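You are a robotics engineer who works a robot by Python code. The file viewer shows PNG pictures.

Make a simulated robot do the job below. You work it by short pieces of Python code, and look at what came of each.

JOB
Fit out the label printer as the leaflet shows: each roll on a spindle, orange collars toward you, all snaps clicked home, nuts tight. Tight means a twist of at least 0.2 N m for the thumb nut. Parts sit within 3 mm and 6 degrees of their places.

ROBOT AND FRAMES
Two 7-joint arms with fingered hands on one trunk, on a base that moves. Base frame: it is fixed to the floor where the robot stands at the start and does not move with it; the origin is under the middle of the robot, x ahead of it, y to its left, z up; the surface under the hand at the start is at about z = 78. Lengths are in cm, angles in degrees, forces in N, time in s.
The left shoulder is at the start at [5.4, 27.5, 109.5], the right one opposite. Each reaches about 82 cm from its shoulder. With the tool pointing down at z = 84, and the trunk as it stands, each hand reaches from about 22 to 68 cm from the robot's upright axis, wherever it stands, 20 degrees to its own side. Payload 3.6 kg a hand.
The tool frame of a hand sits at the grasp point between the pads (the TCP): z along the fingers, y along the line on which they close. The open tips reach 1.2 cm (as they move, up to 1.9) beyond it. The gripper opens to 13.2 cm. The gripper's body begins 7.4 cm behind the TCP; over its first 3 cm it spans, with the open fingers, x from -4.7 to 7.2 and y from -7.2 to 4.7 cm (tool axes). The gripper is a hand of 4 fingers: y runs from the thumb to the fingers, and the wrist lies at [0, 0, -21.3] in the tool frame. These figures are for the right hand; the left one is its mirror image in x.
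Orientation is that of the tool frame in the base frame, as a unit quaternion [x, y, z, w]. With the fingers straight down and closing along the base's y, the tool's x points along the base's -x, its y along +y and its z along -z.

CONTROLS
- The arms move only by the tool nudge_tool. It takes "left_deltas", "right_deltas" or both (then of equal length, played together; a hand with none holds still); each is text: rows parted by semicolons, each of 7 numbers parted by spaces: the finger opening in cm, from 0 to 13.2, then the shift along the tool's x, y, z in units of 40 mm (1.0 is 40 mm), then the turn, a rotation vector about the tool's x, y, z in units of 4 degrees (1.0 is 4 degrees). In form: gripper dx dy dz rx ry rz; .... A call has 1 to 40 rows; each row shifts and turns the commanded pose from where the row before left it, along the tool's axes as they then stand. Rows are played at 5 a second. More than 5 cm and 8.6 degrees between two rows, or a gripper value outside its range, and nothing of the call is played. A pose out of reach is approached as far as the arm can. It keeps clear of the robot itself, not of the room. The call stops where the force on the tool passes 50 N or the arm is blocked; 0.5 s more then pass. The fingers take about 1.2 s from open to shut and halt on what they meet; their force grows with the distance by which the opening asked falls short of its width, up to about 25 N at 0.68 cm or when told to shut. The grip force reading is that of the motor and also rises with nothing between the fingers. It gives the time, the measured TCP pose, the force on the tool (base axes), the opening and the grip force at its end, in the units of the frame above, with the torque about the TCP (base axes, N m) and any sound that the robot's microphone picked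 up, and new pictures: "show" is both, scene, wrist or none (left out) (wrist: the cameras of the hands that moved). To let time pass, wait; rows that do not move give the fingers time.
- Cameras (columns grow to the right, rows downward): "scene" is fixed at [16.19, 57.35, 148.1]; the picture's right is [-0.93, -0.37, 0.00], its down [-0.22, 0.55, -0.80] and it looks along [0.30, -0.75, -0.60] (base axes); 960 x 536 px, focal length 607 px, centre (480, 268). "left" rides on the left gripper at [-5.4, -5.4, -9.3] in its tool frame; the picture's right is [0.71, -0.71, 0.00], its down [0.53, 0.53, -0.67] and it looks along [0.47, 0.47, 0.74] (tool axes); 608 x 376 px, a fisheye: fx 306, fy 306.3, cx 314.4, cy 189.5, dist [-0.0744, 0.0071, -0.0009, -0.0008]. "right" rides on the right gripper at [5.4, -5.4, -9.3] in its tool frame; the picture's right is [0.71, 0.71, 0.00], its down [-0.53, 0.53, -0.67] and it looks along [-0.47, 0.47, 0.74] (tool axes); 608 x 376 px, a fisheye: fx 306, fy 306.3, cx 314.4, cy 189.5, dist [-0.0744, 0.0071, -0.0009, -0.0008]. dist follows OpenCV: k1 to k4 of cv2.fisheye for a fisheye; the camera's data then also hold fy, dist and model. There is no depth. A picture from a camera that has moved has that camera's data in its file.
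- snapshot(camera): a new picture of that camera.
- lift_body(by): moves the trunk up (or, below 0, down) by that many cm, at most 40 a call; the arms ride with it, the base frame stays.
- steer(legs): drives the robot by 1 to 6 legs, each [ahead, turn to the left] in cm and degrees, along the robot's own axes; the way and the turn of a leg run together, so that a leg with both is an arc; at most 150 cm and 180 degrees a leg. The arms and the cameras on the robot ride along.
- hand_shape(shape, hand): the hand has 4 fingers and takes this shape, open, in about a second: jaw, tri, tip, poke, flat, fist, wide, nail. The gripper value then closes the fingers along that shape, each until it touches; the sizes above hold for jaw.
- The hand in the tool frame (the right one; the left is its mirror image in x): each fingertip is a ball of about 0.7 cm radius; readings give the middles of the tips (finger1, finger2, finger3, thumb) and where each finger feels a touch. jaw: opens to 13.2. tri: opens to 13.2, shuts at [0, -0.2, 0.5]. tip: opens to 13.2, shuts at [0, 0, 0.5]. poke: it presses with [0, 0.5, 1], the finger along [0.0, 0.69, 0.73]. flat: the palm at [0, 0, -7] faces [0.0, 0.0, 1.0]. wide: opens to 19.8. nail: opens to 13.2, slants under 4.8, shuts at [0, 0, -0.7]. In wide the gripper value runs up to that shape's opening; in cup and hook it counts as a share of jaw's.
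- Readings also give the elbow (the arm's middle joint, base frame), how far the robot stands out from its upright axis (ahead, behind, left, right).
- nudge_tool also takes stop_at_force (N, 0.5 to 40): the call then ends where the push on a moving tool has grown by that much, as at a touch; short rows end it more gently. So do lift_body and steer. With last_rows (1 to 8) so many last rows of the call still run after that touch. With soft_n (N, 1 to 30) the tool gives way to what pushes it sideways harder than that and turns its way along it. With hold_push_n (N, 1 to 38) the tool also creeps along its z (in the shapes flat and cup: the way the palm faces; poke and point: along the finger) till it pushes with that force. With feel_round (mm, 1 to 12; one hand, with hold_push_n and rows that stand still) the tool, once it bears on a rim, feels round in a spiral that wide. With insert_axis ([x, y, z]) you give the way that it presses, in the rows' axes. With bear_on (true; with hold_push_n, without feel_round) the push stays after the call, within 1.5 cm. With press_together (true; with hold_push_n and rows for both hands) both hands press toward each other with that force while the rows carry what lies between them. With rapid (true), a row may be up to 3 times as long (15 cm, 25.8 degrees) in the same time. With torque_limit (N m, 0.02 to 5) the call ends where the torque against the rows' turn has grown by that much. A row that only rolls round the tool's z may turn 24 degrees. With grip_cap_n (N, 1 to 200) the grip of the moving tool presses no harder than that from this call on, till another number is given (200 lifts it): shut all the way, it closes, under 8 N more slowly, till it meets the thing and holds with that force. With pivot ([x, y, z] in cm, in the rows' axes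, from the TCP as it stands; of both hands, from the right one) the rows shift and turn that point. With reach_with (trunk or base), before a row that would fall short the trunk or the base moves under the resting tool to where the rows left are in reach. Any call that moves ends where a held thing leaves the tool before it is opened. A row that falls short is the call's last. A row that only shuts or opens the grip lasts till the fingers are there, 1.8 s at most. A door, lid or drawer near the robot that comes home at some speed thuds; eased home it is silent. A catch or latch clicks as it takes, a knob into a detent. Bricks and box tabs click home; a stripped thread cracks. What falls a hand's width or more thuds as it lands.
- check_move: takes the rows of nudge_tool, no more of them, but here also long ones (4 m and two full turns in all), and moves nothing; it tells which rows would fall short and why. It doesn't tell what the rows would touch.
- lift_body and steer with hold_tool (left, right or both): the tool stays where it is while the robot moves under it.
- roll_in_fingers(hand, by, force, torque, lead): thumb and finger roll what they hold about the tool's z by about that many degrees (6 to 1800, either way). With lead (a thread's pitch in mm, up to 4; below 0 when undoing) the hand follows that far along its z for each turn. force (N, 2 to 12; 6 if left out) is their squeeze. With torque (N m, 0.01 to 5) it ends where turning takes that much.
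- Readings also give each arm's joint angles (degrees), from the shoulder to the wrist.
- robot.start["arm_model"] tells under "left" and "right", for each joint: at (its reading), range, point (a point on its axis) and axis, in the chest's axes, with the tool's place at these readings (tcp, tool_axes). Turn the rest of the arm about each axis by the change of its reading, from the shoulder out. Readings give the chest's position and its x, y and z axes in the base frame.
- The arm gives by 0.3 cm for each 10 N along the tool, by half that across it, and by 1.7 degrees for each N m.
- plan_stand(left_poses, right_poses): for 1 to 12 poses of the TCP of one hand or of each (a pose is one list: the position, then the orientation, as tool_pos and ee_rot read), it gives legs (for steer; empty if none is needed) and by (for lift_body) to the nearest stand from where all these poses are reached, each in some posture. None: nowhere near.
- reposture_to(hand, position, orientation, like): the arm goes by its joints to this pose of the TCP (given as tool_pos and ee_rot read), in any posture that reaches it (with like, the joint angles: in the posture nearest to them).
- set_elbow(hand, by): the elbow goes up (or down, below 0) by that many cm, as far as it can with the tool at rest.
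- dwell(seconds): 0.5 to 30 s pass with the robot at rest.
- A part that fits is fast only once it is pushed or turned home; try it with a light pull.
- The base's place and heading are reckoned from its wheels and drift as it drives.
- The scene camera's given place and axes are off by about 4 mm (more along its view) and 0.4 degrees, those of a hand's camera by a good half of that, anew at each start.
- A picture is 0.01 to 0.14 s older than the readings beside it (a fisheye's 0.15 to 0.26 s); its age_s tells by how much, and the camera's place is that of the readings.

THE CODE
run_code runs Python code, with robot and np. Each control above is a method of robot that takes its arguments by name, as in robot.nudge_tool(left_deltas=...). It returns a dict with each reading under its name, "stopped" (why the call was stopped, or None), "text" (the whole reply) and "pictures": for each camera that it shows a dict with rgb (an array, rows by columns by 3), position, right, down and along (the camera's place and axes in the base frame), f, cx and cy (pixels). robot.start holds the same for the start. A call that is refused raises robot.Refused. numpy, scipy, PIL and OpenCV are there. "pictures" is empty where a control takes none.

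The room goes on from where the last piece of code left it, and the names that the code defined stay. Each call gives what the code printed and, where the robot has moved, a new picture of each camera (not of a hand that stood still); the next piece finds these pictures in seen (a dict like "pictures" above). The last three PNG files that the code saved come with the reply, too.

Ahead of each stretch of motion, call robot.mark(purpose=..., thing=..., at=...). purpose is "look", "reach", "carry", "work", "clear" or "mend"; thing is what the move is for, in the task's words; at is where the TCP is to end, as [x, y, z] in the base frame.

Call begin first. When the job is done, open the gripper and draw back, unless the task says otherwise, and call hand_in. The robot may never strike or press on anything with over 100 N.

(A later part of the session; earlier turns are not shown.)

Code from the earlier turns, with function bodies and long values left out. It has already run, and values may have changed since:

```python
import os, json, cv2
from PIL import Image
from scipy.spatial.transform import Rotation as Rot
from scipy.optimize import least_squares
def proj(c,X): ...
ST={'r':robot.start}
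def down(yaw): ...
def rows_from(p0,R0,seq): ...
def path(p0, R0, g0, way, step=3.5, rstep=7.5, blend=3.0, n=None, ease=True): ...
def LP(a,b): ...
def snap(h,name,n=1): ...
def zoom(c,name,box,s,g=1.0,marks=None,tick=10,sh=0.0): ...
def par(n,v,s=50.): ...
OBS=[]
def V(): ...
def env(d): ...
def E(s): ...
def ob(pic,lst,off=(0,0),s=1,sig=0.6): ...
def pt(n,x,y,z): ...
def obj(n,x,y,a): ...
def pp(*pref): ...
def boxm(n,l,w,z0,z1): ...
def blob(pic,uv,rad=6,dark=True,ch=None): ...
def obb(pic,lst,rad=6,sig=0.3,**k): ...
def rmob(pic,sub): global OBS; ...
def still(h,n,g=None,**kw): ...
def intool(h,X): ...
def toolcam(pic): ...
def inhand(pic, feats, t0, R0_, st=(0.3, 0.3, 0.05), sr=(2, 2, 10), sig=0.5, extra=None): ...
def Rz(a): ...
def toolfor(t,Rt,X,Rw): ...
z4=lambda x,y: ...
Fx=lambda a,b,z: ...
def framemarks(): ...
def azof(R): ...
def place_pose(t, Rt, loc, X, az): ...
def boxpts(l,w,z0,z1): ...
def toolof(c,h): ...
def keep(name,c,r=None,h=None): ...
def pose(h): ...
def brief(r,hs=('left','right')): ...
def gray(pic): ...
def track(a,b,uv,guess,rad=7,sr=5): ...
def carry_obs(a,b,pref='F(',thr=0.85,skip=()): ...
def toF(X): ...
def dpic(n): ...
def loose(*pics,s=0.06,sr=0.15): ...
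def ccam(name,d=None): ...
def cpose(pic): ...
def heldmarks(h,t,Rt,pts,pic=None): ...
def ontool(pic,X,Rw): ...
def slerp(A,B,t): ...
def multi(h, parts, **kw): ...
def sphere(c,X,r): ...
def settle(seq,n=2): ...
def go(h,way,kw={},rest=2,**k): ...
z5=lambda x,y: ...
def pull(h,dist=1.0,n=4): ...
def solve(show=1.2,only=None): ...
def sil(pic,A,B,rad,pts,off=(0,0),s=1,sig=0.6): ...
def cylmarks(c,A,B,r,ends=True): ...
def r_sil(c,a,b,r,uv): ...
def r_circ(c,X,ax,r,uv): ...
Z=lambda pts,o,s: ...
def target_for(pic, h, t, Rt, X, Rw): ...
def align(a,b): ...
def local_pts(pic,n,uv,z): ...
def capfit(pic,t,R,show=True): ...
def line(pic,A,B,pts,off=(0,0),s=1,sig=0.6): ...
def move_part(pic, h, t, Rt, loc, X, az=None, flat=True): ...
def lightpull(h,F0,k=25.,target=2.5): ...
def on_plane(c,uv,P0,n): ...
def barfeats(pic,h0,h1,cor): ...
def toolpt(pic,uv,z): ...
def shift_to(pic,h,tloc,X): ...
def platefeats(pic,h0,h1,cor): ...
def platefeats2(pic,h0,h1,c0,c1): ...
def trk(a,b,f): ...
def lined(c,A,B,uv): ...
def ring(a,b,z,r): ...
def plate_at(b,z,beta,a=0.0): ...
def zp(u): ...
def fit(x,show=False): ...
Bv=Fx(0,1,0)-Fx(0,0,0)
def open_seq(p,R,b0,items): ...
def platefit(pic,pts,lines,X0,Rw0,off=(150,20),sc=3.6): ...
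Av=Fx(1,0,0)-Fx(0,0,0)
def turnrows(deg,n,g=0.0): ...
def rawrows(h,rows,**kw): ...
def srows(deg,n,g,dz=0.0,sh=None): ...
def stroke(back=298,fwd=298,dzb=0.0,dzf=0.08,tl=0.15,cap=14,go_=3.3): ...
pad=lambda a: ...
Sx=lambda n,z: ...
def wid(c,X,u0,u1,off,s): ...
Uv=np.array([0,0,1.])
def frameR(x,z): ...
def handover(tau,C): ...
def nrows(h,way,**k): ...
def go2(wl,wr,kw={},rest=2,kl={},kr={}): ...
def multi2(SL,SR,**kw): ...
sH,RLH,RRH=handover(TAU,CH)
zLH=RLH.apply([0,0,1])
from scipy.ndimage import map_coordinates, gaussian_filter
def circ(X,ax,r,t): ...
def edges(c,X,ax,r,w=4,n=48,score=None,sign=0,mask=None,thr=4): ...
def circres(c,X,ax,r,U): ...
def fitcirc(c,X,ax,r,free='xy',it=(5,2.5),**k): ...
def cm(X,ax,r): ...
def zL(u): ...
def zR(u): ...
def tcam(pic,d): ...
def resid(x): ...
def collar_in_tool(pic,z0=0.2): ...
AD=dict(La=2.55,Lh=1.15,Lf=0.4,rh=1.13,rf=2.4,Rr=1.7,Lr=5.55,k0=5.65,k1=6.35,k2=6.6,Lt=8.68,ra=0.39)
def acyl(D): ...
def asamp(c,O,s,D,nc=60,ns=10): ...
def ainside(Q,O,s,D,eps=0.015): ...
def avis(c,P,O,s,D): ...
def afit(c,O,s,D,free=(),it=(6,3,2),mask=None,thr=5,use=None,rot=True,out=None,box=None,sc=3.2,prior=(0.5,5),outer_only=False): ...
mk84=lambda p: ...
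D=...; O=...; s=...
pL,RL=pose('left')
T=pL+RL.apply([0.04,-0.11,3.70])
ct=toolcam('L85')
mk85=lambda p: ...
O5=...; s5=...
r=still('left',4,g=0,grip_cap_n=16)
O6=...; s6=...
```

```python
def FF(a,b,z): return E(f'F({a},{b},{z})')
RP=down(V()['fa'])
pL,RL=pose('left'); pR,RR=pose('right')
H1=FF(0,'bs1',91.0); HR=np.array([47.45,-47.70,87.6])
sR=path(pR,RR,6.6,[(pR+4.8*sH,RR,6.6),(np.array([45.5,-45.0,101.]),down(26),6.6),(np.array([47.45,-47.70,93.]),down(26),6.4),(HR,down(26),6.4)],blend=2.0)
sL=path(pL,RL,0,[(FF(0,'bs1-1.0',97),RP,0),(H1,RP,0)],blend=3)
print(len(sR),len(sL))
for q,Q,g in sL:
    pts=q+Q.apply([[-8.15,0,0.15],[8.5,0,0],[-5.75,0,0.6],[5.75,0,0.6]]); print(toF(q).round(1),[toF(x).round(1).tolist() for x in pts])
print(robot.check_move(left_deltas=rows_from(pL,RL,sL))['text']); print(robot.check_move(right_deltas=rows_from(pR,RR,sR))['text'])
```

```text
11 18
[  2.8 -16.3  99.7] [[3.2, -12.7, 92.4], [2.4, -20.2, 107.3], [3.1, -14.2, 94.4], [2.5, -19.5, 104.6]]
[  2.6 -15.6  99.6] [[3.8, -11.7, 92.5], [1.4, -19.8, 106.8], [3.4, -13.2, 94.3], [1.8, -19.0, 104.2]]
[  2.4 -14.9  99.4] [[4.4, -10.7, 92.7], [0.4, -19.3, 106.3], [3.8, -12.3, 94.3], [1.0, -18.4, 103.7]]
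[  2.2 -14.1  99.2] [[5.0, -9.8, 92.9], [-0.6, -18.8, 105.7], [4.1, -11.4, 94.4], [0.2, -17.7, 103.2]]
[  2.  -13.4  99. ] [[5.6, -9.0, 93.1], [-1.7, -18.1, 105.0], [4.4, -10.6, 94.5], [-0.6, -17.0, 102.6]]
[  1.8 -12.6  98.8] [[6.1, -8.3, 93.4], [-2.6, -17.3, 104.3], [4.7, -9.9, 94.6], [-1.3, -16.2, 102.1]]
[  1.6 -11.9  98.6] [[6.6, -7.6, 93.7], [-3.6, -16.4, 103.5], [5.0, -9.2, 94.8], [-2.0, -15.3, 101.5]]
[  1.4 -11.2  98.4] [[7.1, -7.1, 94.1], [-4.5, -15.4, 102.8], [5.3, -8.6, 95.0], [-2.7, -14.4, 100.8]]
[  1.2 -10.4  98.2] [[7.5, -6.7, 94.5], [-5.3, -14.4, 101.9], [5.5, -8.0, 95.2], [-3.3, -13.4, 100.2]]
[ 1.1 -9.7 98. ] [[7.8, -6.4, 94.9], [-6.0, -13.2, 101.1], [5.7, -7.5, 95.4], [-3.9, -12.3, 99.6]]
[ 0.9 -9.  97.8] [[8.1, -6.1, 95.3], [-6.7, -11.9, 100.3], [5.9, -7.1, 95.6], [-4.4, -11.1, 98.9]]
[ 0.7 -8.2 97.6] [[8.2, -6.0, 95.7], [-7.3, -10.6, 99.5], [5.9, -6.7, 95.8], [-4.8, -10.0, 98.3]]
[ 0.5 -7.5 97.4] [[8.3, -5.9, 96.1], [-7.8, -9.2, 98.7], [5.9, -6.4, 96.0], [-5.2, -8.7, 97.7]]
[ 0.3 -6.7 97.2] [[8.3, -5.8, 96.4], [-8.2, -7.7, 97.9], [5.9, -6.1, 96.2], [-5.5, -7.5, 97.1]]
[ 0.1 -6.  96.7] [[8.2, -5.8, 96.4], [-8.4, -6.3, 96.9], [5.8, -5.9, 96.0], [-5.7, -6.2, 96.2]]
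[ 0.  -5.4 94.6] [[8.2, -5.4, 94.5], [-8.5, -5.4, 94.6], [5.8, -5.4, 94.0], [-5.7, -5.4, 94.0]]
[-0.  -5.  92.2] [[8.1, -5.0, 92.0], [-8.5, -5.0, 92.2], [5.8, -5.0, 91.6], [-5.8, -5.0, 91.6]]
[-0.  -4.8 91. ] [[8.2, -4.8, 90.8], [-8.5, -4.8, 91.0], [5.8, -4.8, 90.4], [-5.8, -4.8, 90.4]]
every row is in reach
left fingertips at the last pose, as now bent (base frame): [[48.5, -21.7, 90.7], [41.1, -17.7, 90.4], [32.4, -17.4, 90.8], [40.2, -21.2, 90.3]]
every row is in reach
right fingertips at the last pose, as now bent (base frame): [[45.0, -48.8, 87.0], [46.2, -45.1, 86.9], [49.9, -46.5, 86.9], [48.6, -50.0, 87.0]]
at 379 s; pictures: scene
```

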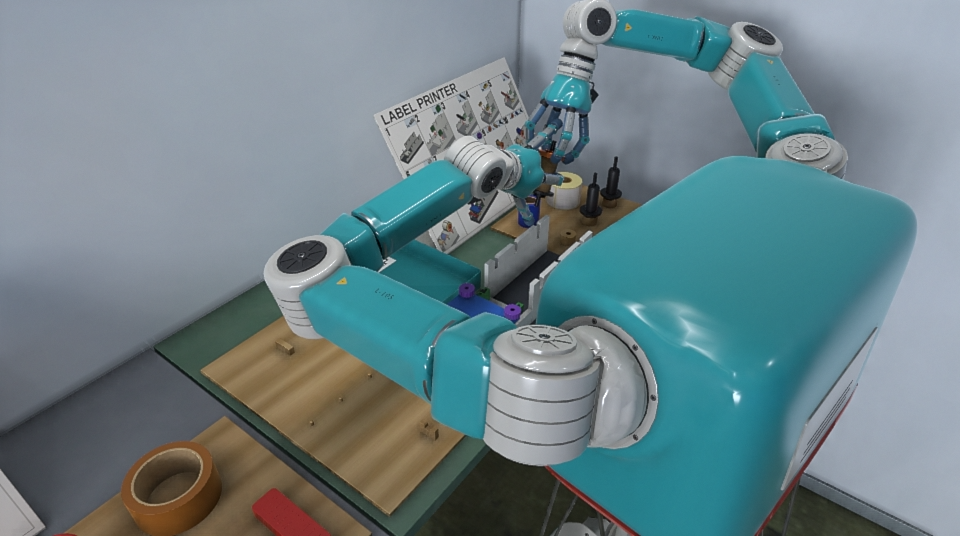

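```python
def pathR_away(pR,RR,HR,g,yaw=26):
    return path(pR,RR,6.6,[(pR+5.0*sH,RR,6.6),(pR+5.6*sH+6*zLH,RR,None),(np.array([HR[0]-1,HR[1]+1,99.]),down(yaw),g),(np.array([HR[0],HR[1],93.]),down(yaw),g),(HR,down(yaw),g)],blend=1.5,step=2.6)
sR=[(pR,RR,6.6)]*2+pathR_away(pR,RR,HR,6.4)
sL=[(pL,RL,0)]*6+path(pL,RL,0,[(FF(0,'bs1-1.0',96),RP,0),(FF(0,'bs1',90.6),RP,0)],blend=3,step=2.8)
print(len(sR),len(sL))
robot.mark(purpose='carry',thing='core on its spindle',at=FF(0,'bs1',90.6).round(1).tolist())
r=multi2(settle(sL,3),sR)
snap('left','L87',3); snap('right','R18',3)
zoom(ccam('L87'),'a.png',(0,0,608,376),2,tick=20); zoom(ccam('R18'),'b.png',(0,0,608,376),2,tick=20)
print(r['left_fingertips'],r.get('left_touch'))
```

```text
17 24
t 385.4 stopped: None
  left [40.63, -19.51, 90.41] yaw -15.06 z [0.001, 0.002, -1.0] F [0.14, -0.27, 0.0] T [0.01, 0.0, -0.01] gap 2.67 grip 15.7 J [101.6, 19.5, -76.9, 92.9, -82.0, 85.9, 12.0]
  right [47.53, -47.68, 87.61] yaw 25.91 z [0.005, 0.0, -1.0] F [-0.07, 0.17, 0.24] T [-0.01, 0.03, 0.0] gap 6.34 grip 0.0 J [83.7, 56.5, -74.2, 81.4, -86.2, 86.5, 82.5]
  extra {'left_touch': [None, [0.06, 1.69, 0.39], None, [-0.11, -1.4, 0.59]]}
[[-7.49, -0.02, 0.38], [0.0, 1.99, 0.35], [8.47, 0.06, 0.0], [0.03, -1.71, 0.41]] [None, [0.06, 1.69, 0.39], None, [-0.11, -1.4, 0.59]]
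at 385 s; pictures: scene, right, left, a.png, b.png
```

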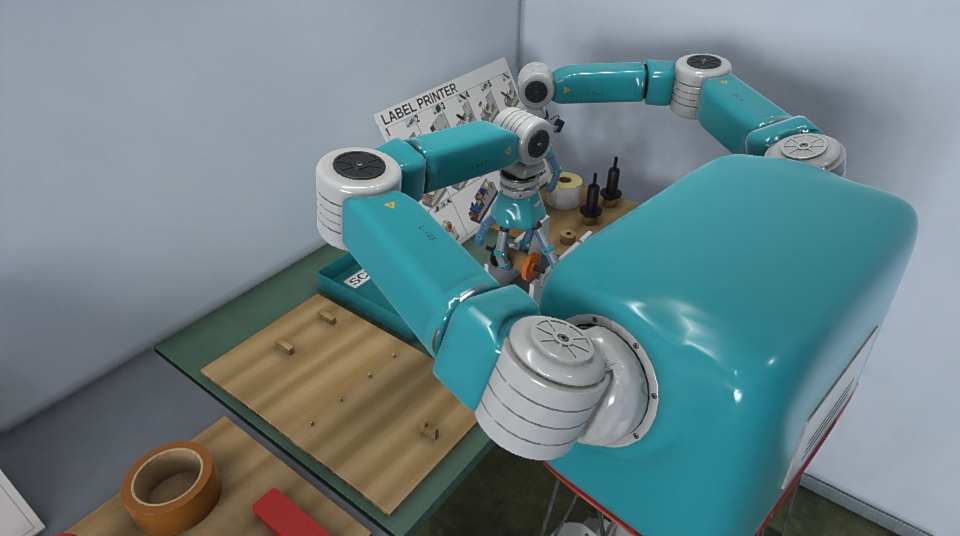

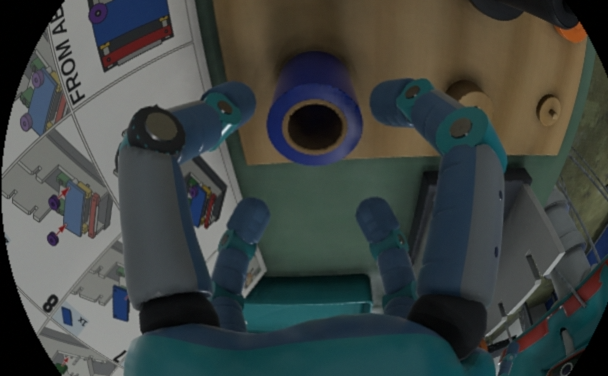

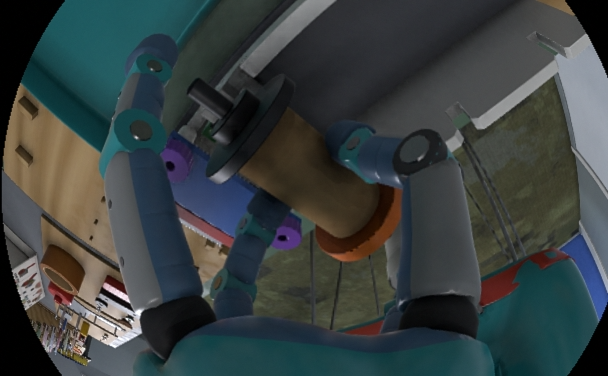

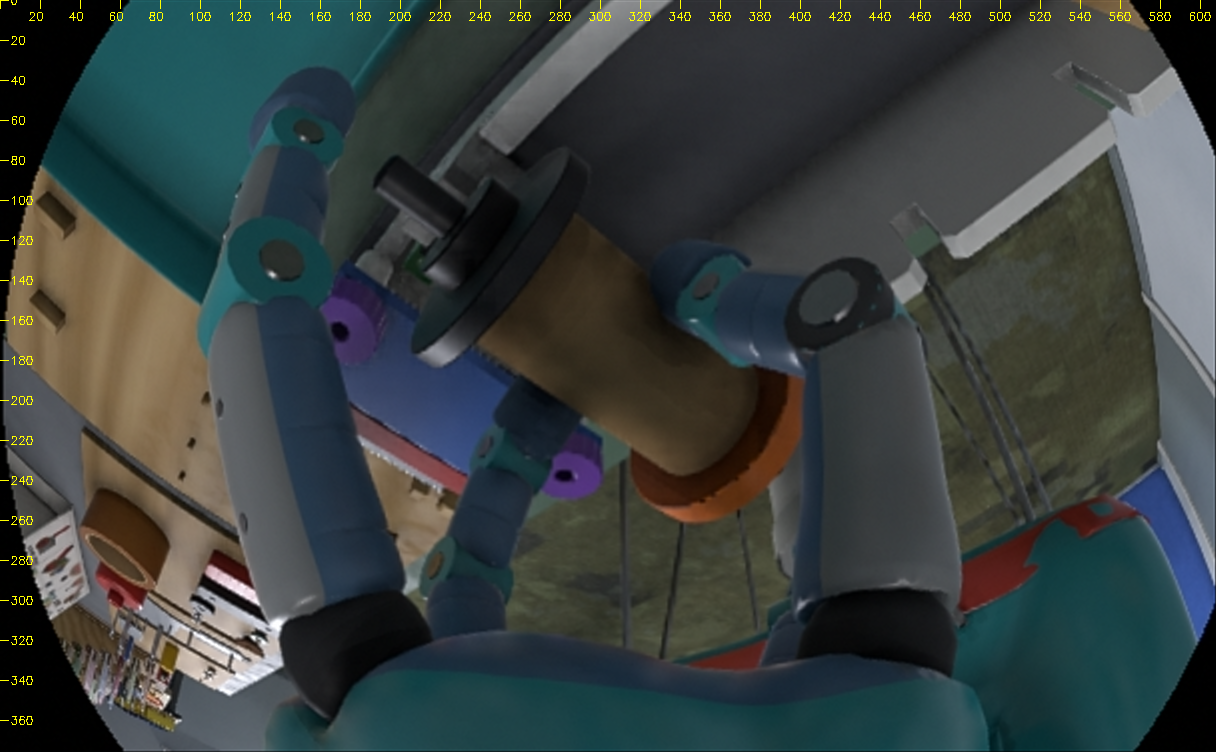

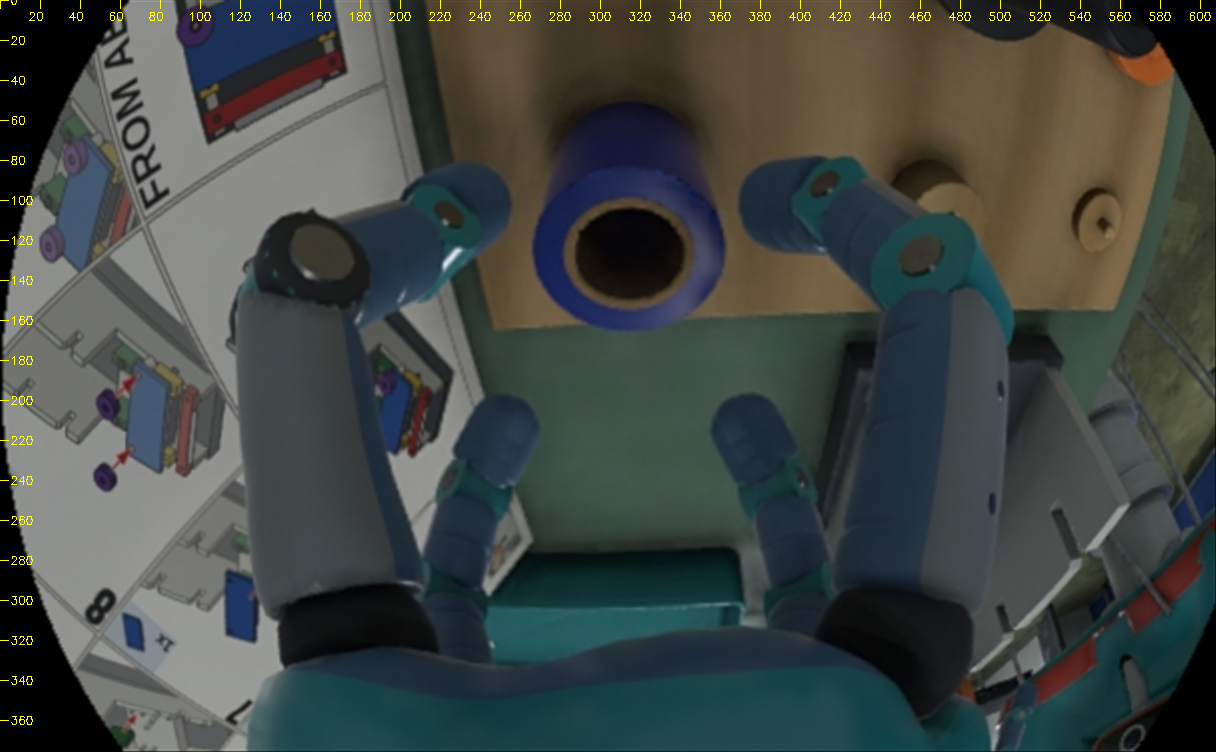

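```python
def wallprof():
    d=V(); pr=[(d['bT'],d['zl']),(d['bT'],d['zt'])]
    for i in '123':
        b=d['bs'+i]; z=d['zs'+i]; w=d['sw']; ch=d['ch']
        pr+=[(b+w+ch,d['zt']),(b+w,d['zt']-ch),(b+w,z),(b-w,z),(b-w,d['zt']-ch),(b-w-ch,d['zt'])]
    return pr+[(d['bE'],d['zt']),(d['bE'],d['zt']-6)]
def wallmarks():
    d=V(); pr=wallprof(); m=[]
    for a in (d['wi'],d['wo'],-d['wi'],-d['wo']): m.append(np.array([FF(a,b,z) for b,z in pr]))
    return m
c=ccam('L87'); wm=wallmarks()
zoom(c,'a.png',(150,0,350,170),6,g=-0.7,marks=wm,tick=10); zoom(c,'b.png',(420,0,608,170),6,g=-0.7,marks=wm,tick=10)
I1=zoom(c,None,(150,0,350,170),6,g=-0.7,tick=10); I2=zoom(c,None,(420,0,608,170),6,g=-0.7,tick=10); Image.fromarray(np.hstack([I1,I2])).save('c.png')
print([ (o[0],o[1]) for o in OBS if 'bs' in o[1]][-30:])
```

```text
[('L59', 'F(-wi,bs1+sw,zs1)'), ('L59', 'F(-wi,bs1-sw-ch,zt)'), ('L59', 'F(-wo,bs1-sw-ch,zt)'), ('L59', 'F(-wo,bs1+sw+ch,zt)'), ('L60', 'F(-wi,bs1-sw,zs1)'), ('L60', 'F(-wi,bs1+sw,zs1)'), ('L60', 'F(-wi,bs1-sw-ch,zt)'), ('L60', 'F(-wo,bs1-sw-ch,zt)'), ('L60', 'F(-wo,bs1+sw+ch,zt)'), ('L61', 'F(-wi,bs1-sw,zs1)'), ('L61', 'F(-wi,bs1+sw,zs1)'), ('L61', 'F(-wi,bs1-sw-ch,zt)'), ('L61', 'F(-wo,bs1-sw-ch,zt)'), ('L61', 'F(-wo,bs1+sw+ch,zt)'), ('L65', 'F(-wo,bs1+sw+ch,zt)'), ('L65', 'F(-wi,bs1+sw+ch,zt)'), ('L65', 'F(-wo,bs2+sw+ch,zt)'), ('L65', 'F(-wi,bs2+sw+ch,zt)'), ('L66', 'F(-wo,bs1+sw+ch,zt)'), ('L66', 'F(-wi,bs1+sw+ch,zt)'), ('L66', 'F(-wo,bs2+sw+ch,zt)'), ('L66', 'F(-wi,bs2+sw+ch,zt)'), ('L67', 'F(-wo,bs1+sw+ch,zt)'), ('L67', 'F(-wi,bs1+sw+ch,zt)'), ('L77', 'F(wi,bs1+sw+ch,zt)'), ('L77', 'F(wo,bs1+sw+ch,zt)'), ('L78', 'F(wi,bs1+sw+ch,zt)'), ('L78', 'F(wo,bs1+sw+ch,zt)'), ('L79', 'F(wi,bs1+sw+ch,zt)'), ('L79', 'F(wo,bs1+sw+ch,zt)')]
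at 385 s; pictures: a.png, b.png
```

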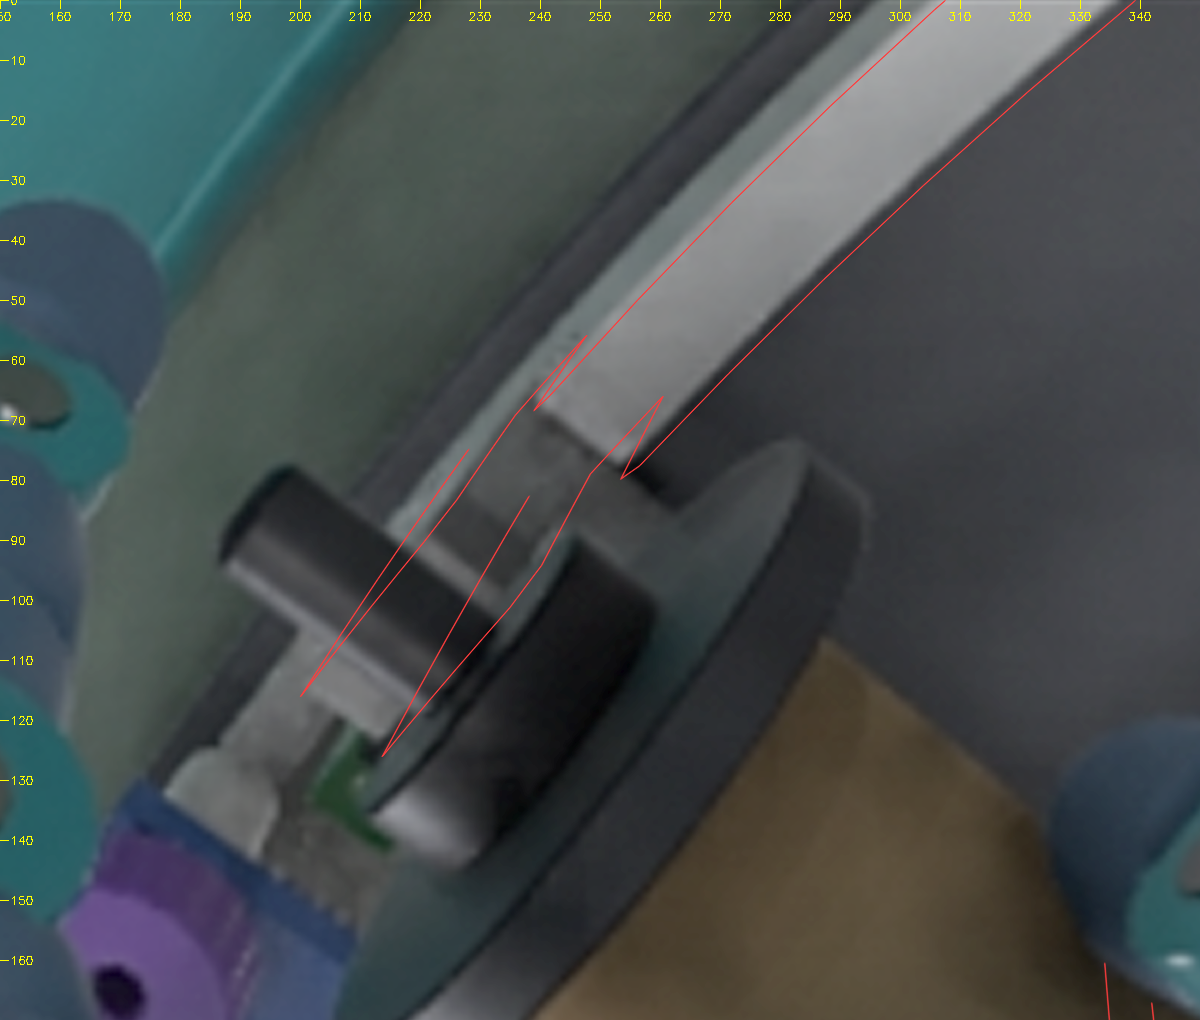

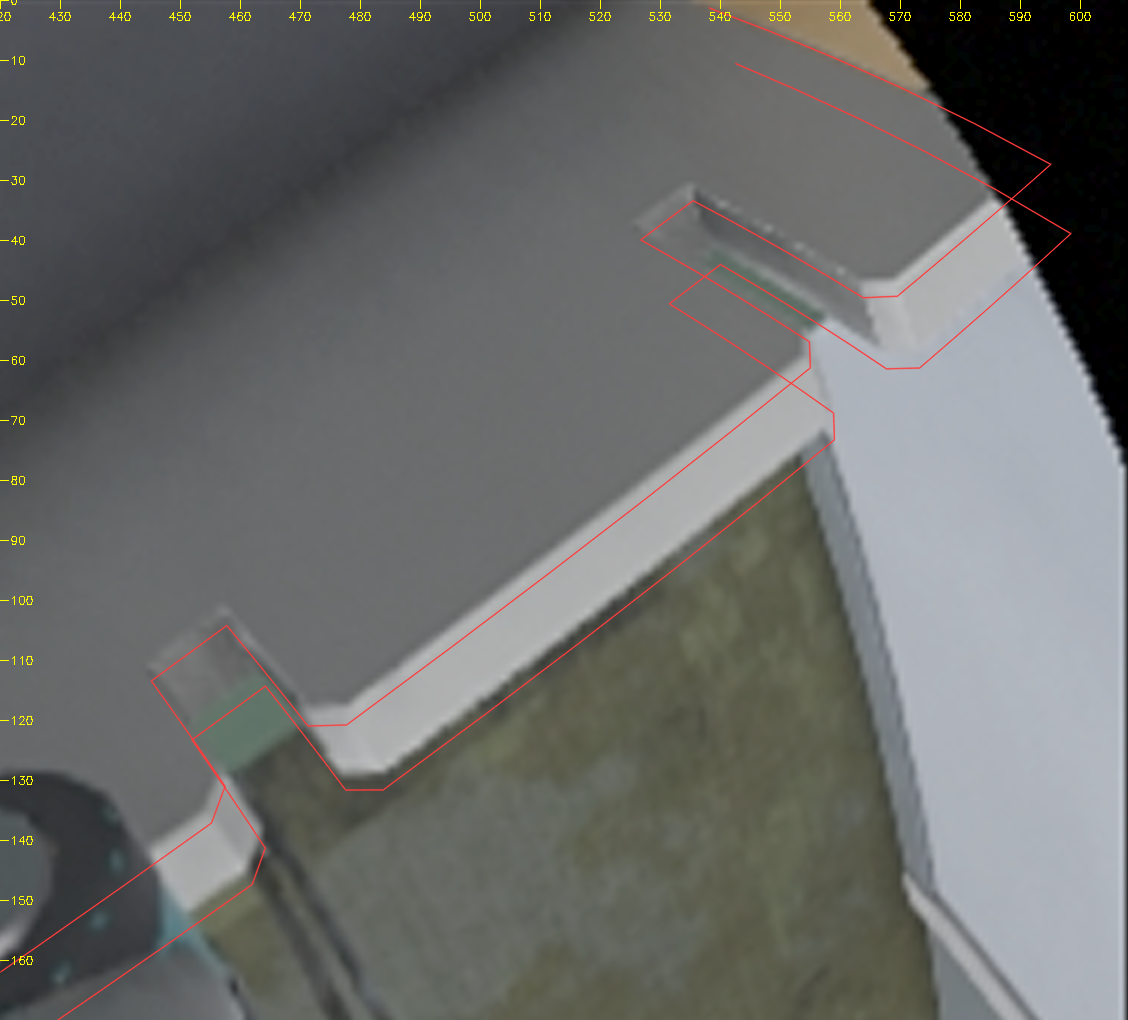

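```python
from matplotlib.path import Path as MPath
def _f():
    pass
```

```text
Traceback (most recent call last):
  File "code188", line 1, in <module>
    from matplotlib.path import Path as MPath
ModuleNotFoundError: No module named 'matplotlib'
at 385 s; pictures: none, as the robot has not moved
```

```python
def inpoly(poly,p): return cv2.pointPolygonTest(np.array(poly,np.float32),(float(p[0]),float(p[1])),False)>=0
FING=[[(120,25),(185,25),(180,90),(170,140),(210,300),(215,376),(130,376),(92,170),(105,110)],
      [(318,112),(400,110),(450,120),(470,160),(490,376),(392,376),(396,195),(318,165)],
      [(243,185),(295,200),(262,300),(260,376),(205,376),(208,270)],[(130,305),(490,305),(490,376),(130,376)]]
def wsamp(ds=0.2):
    d=V(); pr=np.array(wallprof()); P=[];T=[]
    for a in (d['wi'],d['wo'],-d['wi'],-d['wo']):
        for p,q in zip(pr[1:-1],pr[2:]):
            L=np.linalg.norm(q-p); n=max(1,int(L/(ds if L<3.5 and abs(q[1]-p[1])>0.1 or L<1.2 else 2*ds)))
            for u in (np.arange(n)+.5)/n: x=p+(q-p)*u; P.append((a,x[0],x[1])); T.append((0,*(q-p)/L))
    for sg in (1,-1):
        for b,z in pr[1:-1]:
            for u in (0.25,0.5,0.75): P.append((sg*(d['wi']+u*(d['wo']-d['wi'])),b,z)); T.append((1,0,0))
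    return np.array(P),np.array(T)
def winside(Q):
    d=V(); a=np.abs(Q[...,0]); b=Q[...,1]; z=Q[...,2]; e=0.01
    m=(a>d['wi']+e)&(a<d['wo']-e)&(b<d['bT']-e)&(b>d['bE']+e)&(z<d['zt']-e)
    for i in '123':
        db=np.abs(b-d['bs'+i]); m&=~((db<d['sw']+e+np.maximum(0,z-d['zt']+d['ch']))&(z>d['zs'+i]-e))
    return m
def frm():
    o=FF(0,0,0); return o,np.c_[FF(1,0,0)-o,FF(0,1,0)-o,[0,0,1]]
def wfit(pic,asm=(),it=(5,3,1.5),polys=None,thr=3,out=None,box=(130,0,608,260),sc=2.6,pri=(0.15,0.25),start=None):
    # returns tool pose (model frame); asm: assemblies (O,s,D) in tool axes that hide the walls
    ct=toolcam(pic); p0,R0=cpose(pic); o,M=frm(); Pf,Tf=wsamp(); P=o+Pf@M.T; T=Tf@M.T
    im=gaussian_filter(ct['rgb'].astype(float),(0.6,0.6,0)); x=np.zeros(6) if start is None else np.array(start,float); polys=FING if polys is None else polys
    def mk(x): return p0+x[:3],Rot.from_rotvec(np.radians(x[3:]))*R0
    def pj(x,Q): p,R=mk(x); return proj(ct,R.inv().apply(Q-p))
    cw=p0+R0.apply(ct['position']); cf=M.T@(cw-o); d=cf-Pf; d/=np.linalg.norm(d,axis=1)[:,None]; t=np.arange(0.03,14,0.04)
    vis=~winside(Pf[:,None]+t[None,:,None]*d[:,None]).any(1)
    Pt=R0.inv().apply(P-p0); dt=ct['position']-Pt; dt/=np.linalg.norm(dt,axis=1)[:,None]
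    for O_,s_,D_ in asm: vis&=~ainside(Pt[:,None]+np.arange(0,18,0.1)[None,:,None]*dt[:,None],O_,s_,D_,eps=-0.15).any(1)
    for w in it:
        p=pj(x,P); tt=pj(x,P+0.02*T)-p; ln=np.linalg.norm(tt,axis=1); tt/=ln[:,None]+1e-9; nn=np.c_[tt[:,1],-tt[:,0]]; idx=[];U=[]; ss=np.arange(-w,w+.01,0.25)
        for i in np.where(vis)[0]:
            if not(5<p[i,0]<602 and 5<p[i,1]<370) or np.hypot(p[i,0]-314,p[i,1]-189)>303 or any(inpoly(g,p[i]) for g in polys): continue
            q=p[i]+ss[:,None]*nn[i]; v=np.stack([map_coordinates(im[...,k],[q[:,1],q[:,0]],order=3,mode='nearest',prefilter=False) for k in range(3)],1)
            m=np.linalg.norm(np.gradient(v,0.25,axis=0),axis=1); j=np.argmax(m)
            if 0<j<len(ss)-1 and m[j]>thr: idx.append(i); U.append(q[j])
        idx=np.array(idx); U=np.array(U)
        res=lambda x: ((pj(x,P[idx])-U)*nn[idx]).sum(1)
        x=least_squares(lambda x: np.r_[res(x),x[:3]/pri[0]*0.45,x[3:]/pri[1]*0.45]*1.0,x,loss='soft_l1' if w>3 else 'cauchy',f_scale=0.6,x_scale=0.05).x
    e=res(x); ok=np.abs(e)<1; p,R=mk(x); print(f'walls {ok.sum()}/{len(e)} rms {np.sqrt(np.mean(e[ok]**2)):.2f} corr',x.round(3),'TCP in frame',toF(p).round(3))
    if out:
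        I=zoom(ct,None,box,sc,g=-0.7,tick=20).copy()
        for u in pj(x,P[vis]): cv2.circle(I,tuple(((u-box[:2])*sc).round().astype(int).tolist()),1,(255,60,60),-1)
        for u in U[ok]: cv2.circle(I,tuple(((u-box[:2])*sc).round().astype(int).tolist()),2,(60,255,60),-1)
        Image.fromarray(I).save(out)
    return p,R
def report(p,R,O,s,D):
    for nm,z in (('far axle at wall',-1.8),('far hub end',-D['Lh']),('mid',2.75),('near hub end',D['k2']),('near axle at wall',7.3)): print('  ',nm,toF(p+R.apply(O+z*s)).round(3))
nofing=lambda p: not any(inpoly(g,p) for g in FING)
NOROLL=('axl','hub','fl','col','khub','axu')
O7,s7,D7=afit(toolcam('L87'),O6,s6,AD,it=(5,3,2),mask=nofing,use=NOROLL,out='a.png',box=(180,60,420,280),sc=4.5,thr=3)
p7,R7=wfit('L87',[(O7,s7,D7)],out='b.png'); report(p7,R7,O7,s7,D7)
```

```text
155/188 rms 0.44 O [-2.91  0.2   0.65] s [ 1.   -0.01  0.  ] {}
walls 177/187 rms 0.41 corr [-0.04  0.06  0.09  0.17  0.19 -0.14] TCP in frame [ 0.12 -4.56 90.5 ]
   far axle at wall [ 4.82 -4.36 89.83]
   far hub end [ 4.25 -4.36 89.83]
   mid [ 0.27 -4.38 89.84]
   near hub end [-3.7  -4.41 89.86]
   near axle at wall [-4.28 -4.41 89.86]
at 385 s; pictures: a.png, b.png
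```

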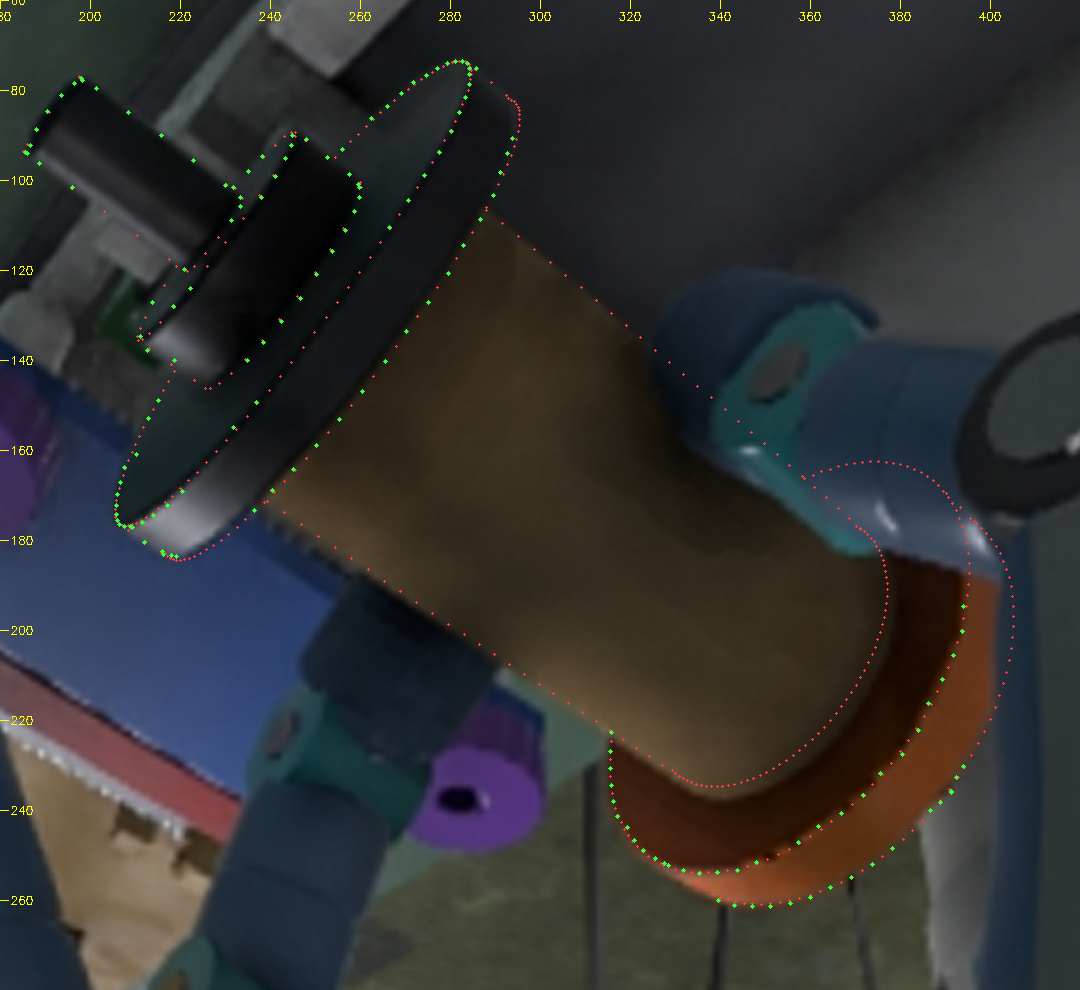

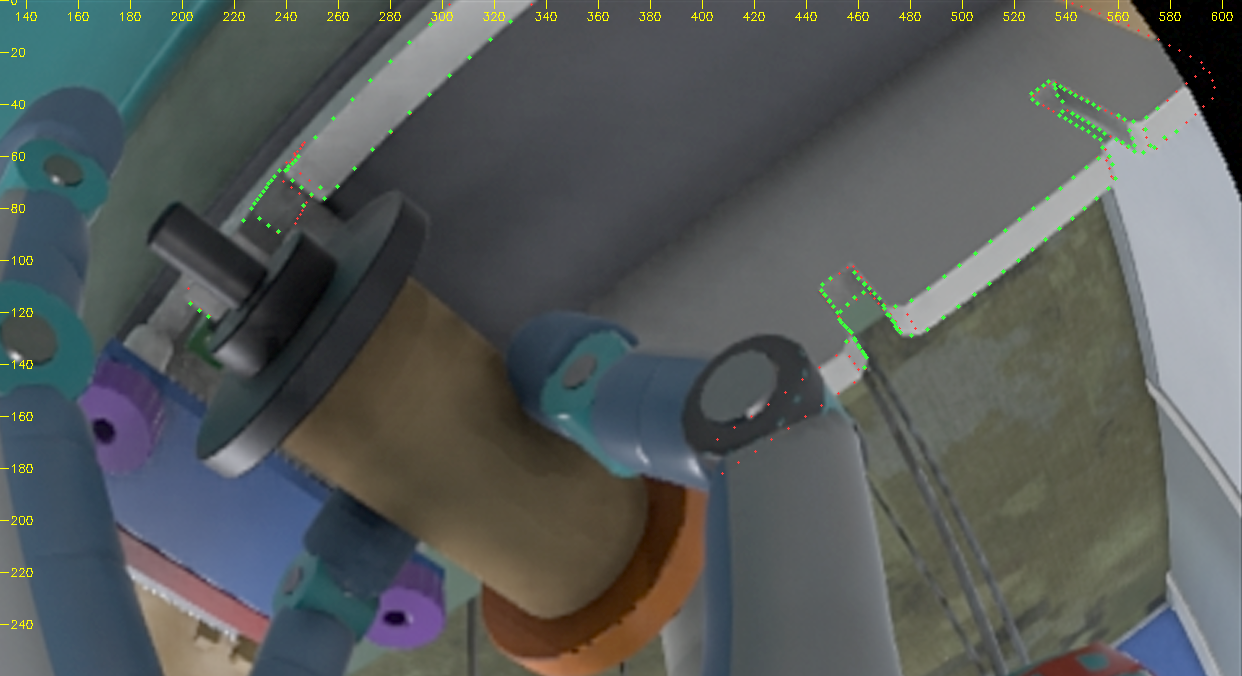

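```python
pL,RL=pose('left'); T=pL-0.27*Av-0.41*Bv-0.40*Uv
robot.mark(purpose='carry',thing='core on its spindle',at=(T-3.0*Uv).round(1).tolist())
r=go('left',[(T,RL,0)],kw=dict(stop_at_force=3),rest=4,n=2)
snap('left','L88',3)
O8,s8,D8=afit(toolcam('L88'),O7,s7,AD,it=(4,2,1.5),mask=nofing,use=NOROLL,thr=3)
p8,R8=wfit('L88',[(O8,s8,D8)],out='b.png'); report(p8,R8,O8,s8,D8)
```

```text
t 386.8 stopped: None
  left [40.23, -19.83, 90.01] yaw -15.11 z [0.001, 0.001, -1.0] F [-0.07, 0.41, -0.18] T [0.03, -0.01, 0.01] gap 2.67 grip 16.2 J [101.5, 18.4, -77.2, 92.3, -82.4, 85.5, 12.4]
  extra {'left_touch': [None, [-0.04, 1.71, 0.45], None, [-0.05, -1.38, 0.48]]}
160/170 rms 0.40 O [-2.91  0.2   0.65] s [ 1.   -0.01  0.  ] {}
walls 154/161 rms 0.39 corr [-0.15  0.05 -0.04 -0.23 -0.23  0.29] TCP in frame [-0.3  -5.02 89.97]
   far axle at wall [ 4.41 -4.78 89.35]
   far hub end [ 3.84 -4.79 89.34]
   mid [-0.14 -4.84 89.32]
   near hub end [-4.11 -4.89 89.3 ]
   near axle at wall [-4.69 -4.9  89.29]
at 387 s; pictures: scene, left, b.png
```

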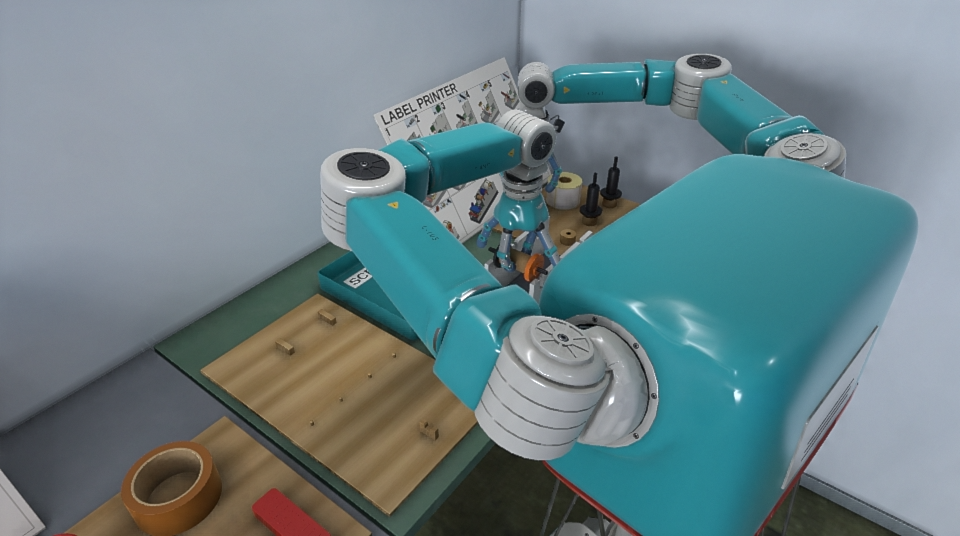

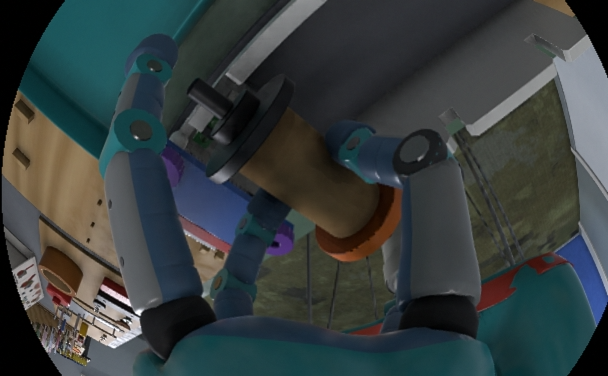

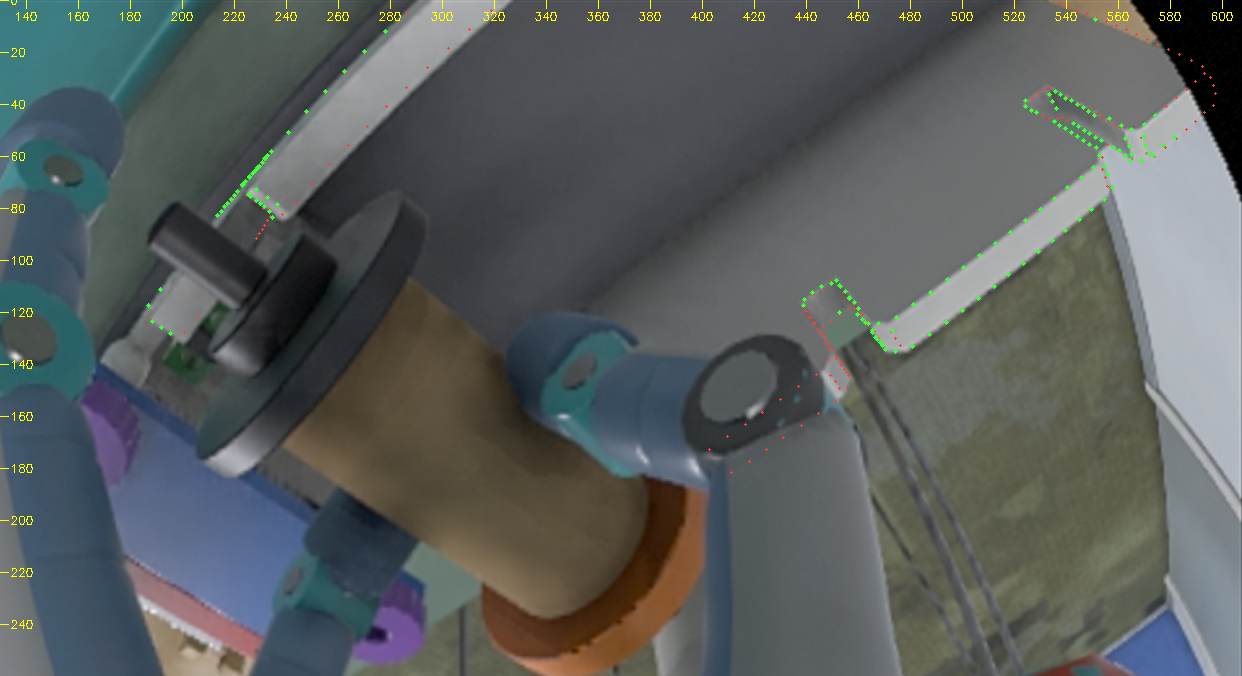

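```python
p8,R8=wfit('L88',[(O8,s8,D8)],out='b.png',start=[-0.04,0.06,0.09,0.17,0.19,-0.14],it=(3,2,1.5),box=(150,0,350,170),sc=6); report(p8,R8,O8,s8,D8)
```

```text
walls 153/162 rms 0.39 corr [-0.15  0.05 -0.04 -0.26 -0.23  0.3 ] TCP in frame [-0.3  -5.01 89.97]
   far axle at wall [ 4.41 -4.78 89.34]
   far hub end [ 3.84 -4.79 89.34]
   mid [-0.14 -4.84 89.31]
   near hub end [-4.11 -4.89 89.29]
   near axle at wall [-4.69 -4.9  89.28]
at 387 s; pictures: b.png
```

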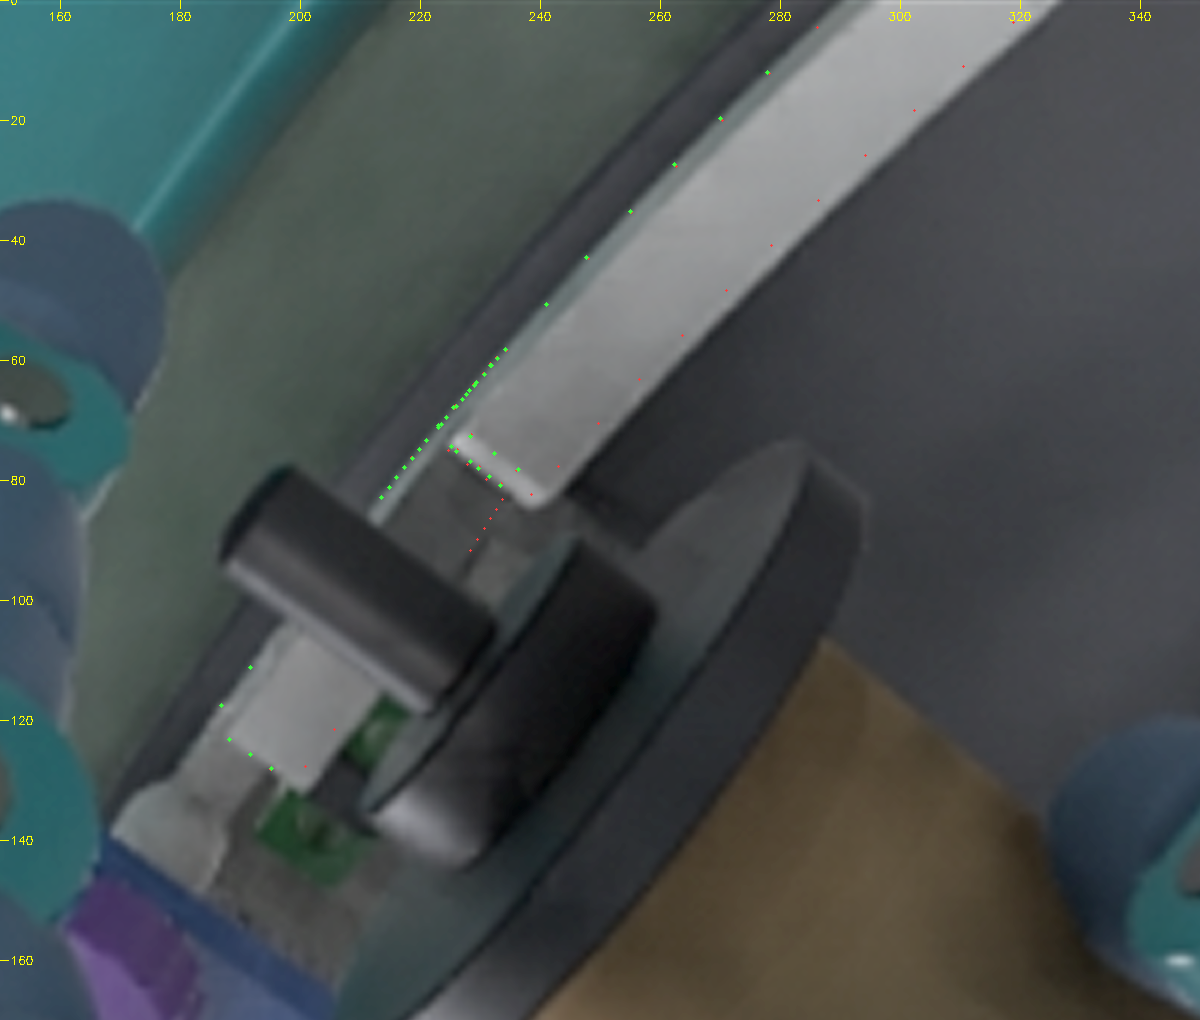

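```python
_ws=wsamp
def wsamp(ds=0.2):
    P,T=_ws(ds); d=V(); k=~(np.abs(P[:,0]-d['wo'])<1e-6)
    k&=~((np.abs(P[:,0]-d['wi'])<1e-6)&(P[:,2]<d['zt']-d['ch']))
    far=k&(P[:,0]>0)
    return np.r_[P[k],P[far]+0.08*T[far]*(T[far][:,:1]==0),P[far]-0.08*T[far]*(T[far][:,:1]==0)],np.r_[T[k],T[far],T[far]]
p8,R8=wfit('L88',[(O8,s8,D8)],out='b.png',box=(150,0,608,200),sc=3); report(p8,R8,O8,s8,D8)
p7,R7=wfit('L87',[(O7,s7,D7)]); report(p7,R7,O7,s7,D7)
```

```text
walls 189/197 rms 0.37 corr [-0.02  0.02  0.03  0.09  0.32  0.09] TCP in frame [-0.17 -5.01 90.04]
   far axle at wall [ 4.53 -4.79 89.36]
   far hub end [ 3.96 -4.8  89.36]
   mid [-0.01 -4.84 89.38]
   near hub end [-3.98 -4.88 89.4 ]
   near axle at wall [-4.57 -4.88 89.4 ]
walls 198/203 rms 0.36 corr [-0.04  0.08  0.06  0.1   0.39 -0.02] TCP in frame [ 0.1  -4.54 90.47]
   far axle at wall [ 4.81 -4.33 89.78]
   far hub end [ 4.24 -4.33 89.79]
   mid [ 0.26 -4.37 89.81]
   near hub end [-3.71 -4.4  89.83]
   near axle at wall [-4.29 -4.41 89.84]
at 387 s; pictures: b.png
```

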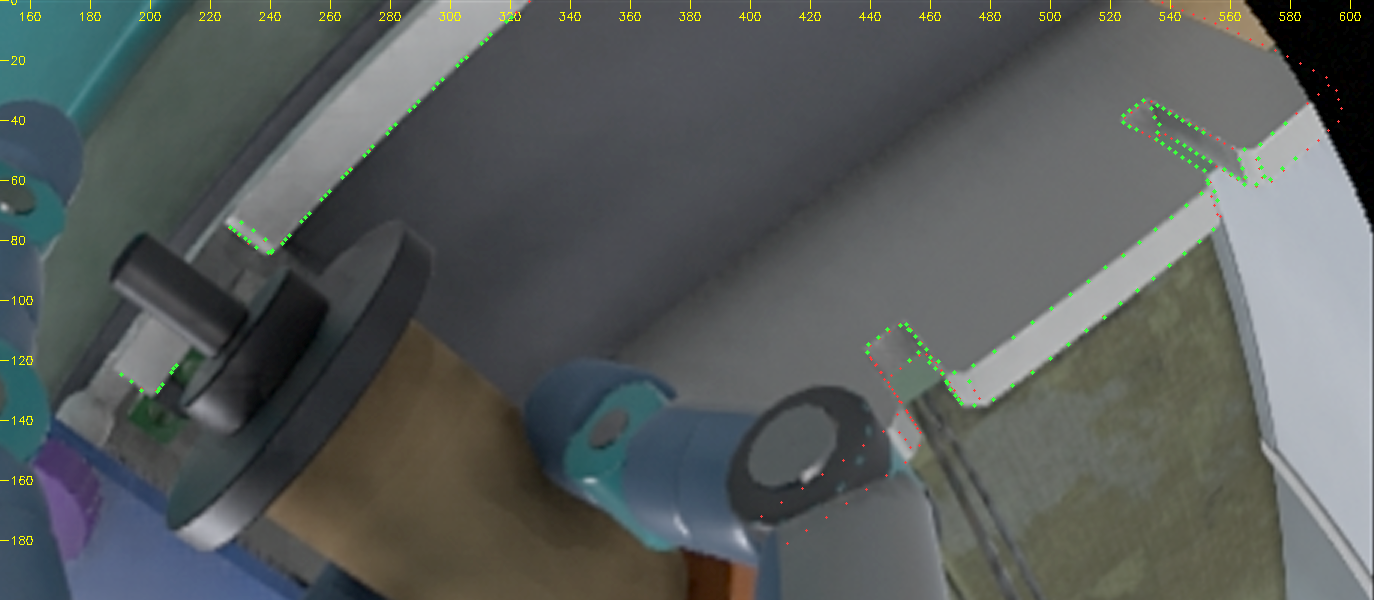

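```python
pL,RL=pose('left'); T=pL+0.05*Bv-3.05*Uv
robot.mark(purpose='carry',thing='core on its spindle',at=T.round(1).tolist())
r=go('left',[(T,RL,0)],kw=dict(stop_at_force=3),rest=3,step=0.4)
snap('left','L89',3)
O9,s9,D9=afit(toolcam('L89'),O8,s8,AD,it=(6,3,1.5),mask=nofing,use=('fl','col','hub'),thr=3,out='a.png',box=(160,40,420,280),sc=4.5)
p9,R9=wfit('L89',[(O9,s9,D9)],out='b.png',start=[-0.02,0.03,0.03,0.1,0.3,0.05]); report(p9,R9,O9,s9,D9)
```

```text
t 389.6 stopped: None
  left [40.3, -19.74, 87.08] yaw -15.04 z [0.001, 0.004, -1.0] F [0.13, 0.4, -0.27] T [0.0, -0.02, 0.03] gap 2.67 grip 15.4 J [99.0, 17.5, -79.6, 92.5, -85.1, 83.2, 12.7]
  extra {'left_touch': [None, [0.08, 1.7, 0.42], None, [-0.06, -1.44, 0.49]]}
129/133 rms 0.41 O [-2.91  0.2   0.64] s [ 1.   -0.01  0.  ] {}
walls 204/213 rms 0.37 corr [-0.11 -0.06 -0.   -0.04  0.08 -0.1 ] TCP in frame [-0.18 -5.   87.08]
   far axle at wall [ 4.53 -4.79 86.44]
   far hub end [ 3.96 -4.79 86.44]
   mid [-0.02 -4.82 86.44]
   near hub end [-3.99 -4.84 86.44]
   near axle at wall [-4.57 -4.85 86.44]
at 390 s; pictures: scene, left, a.png, b.png
```

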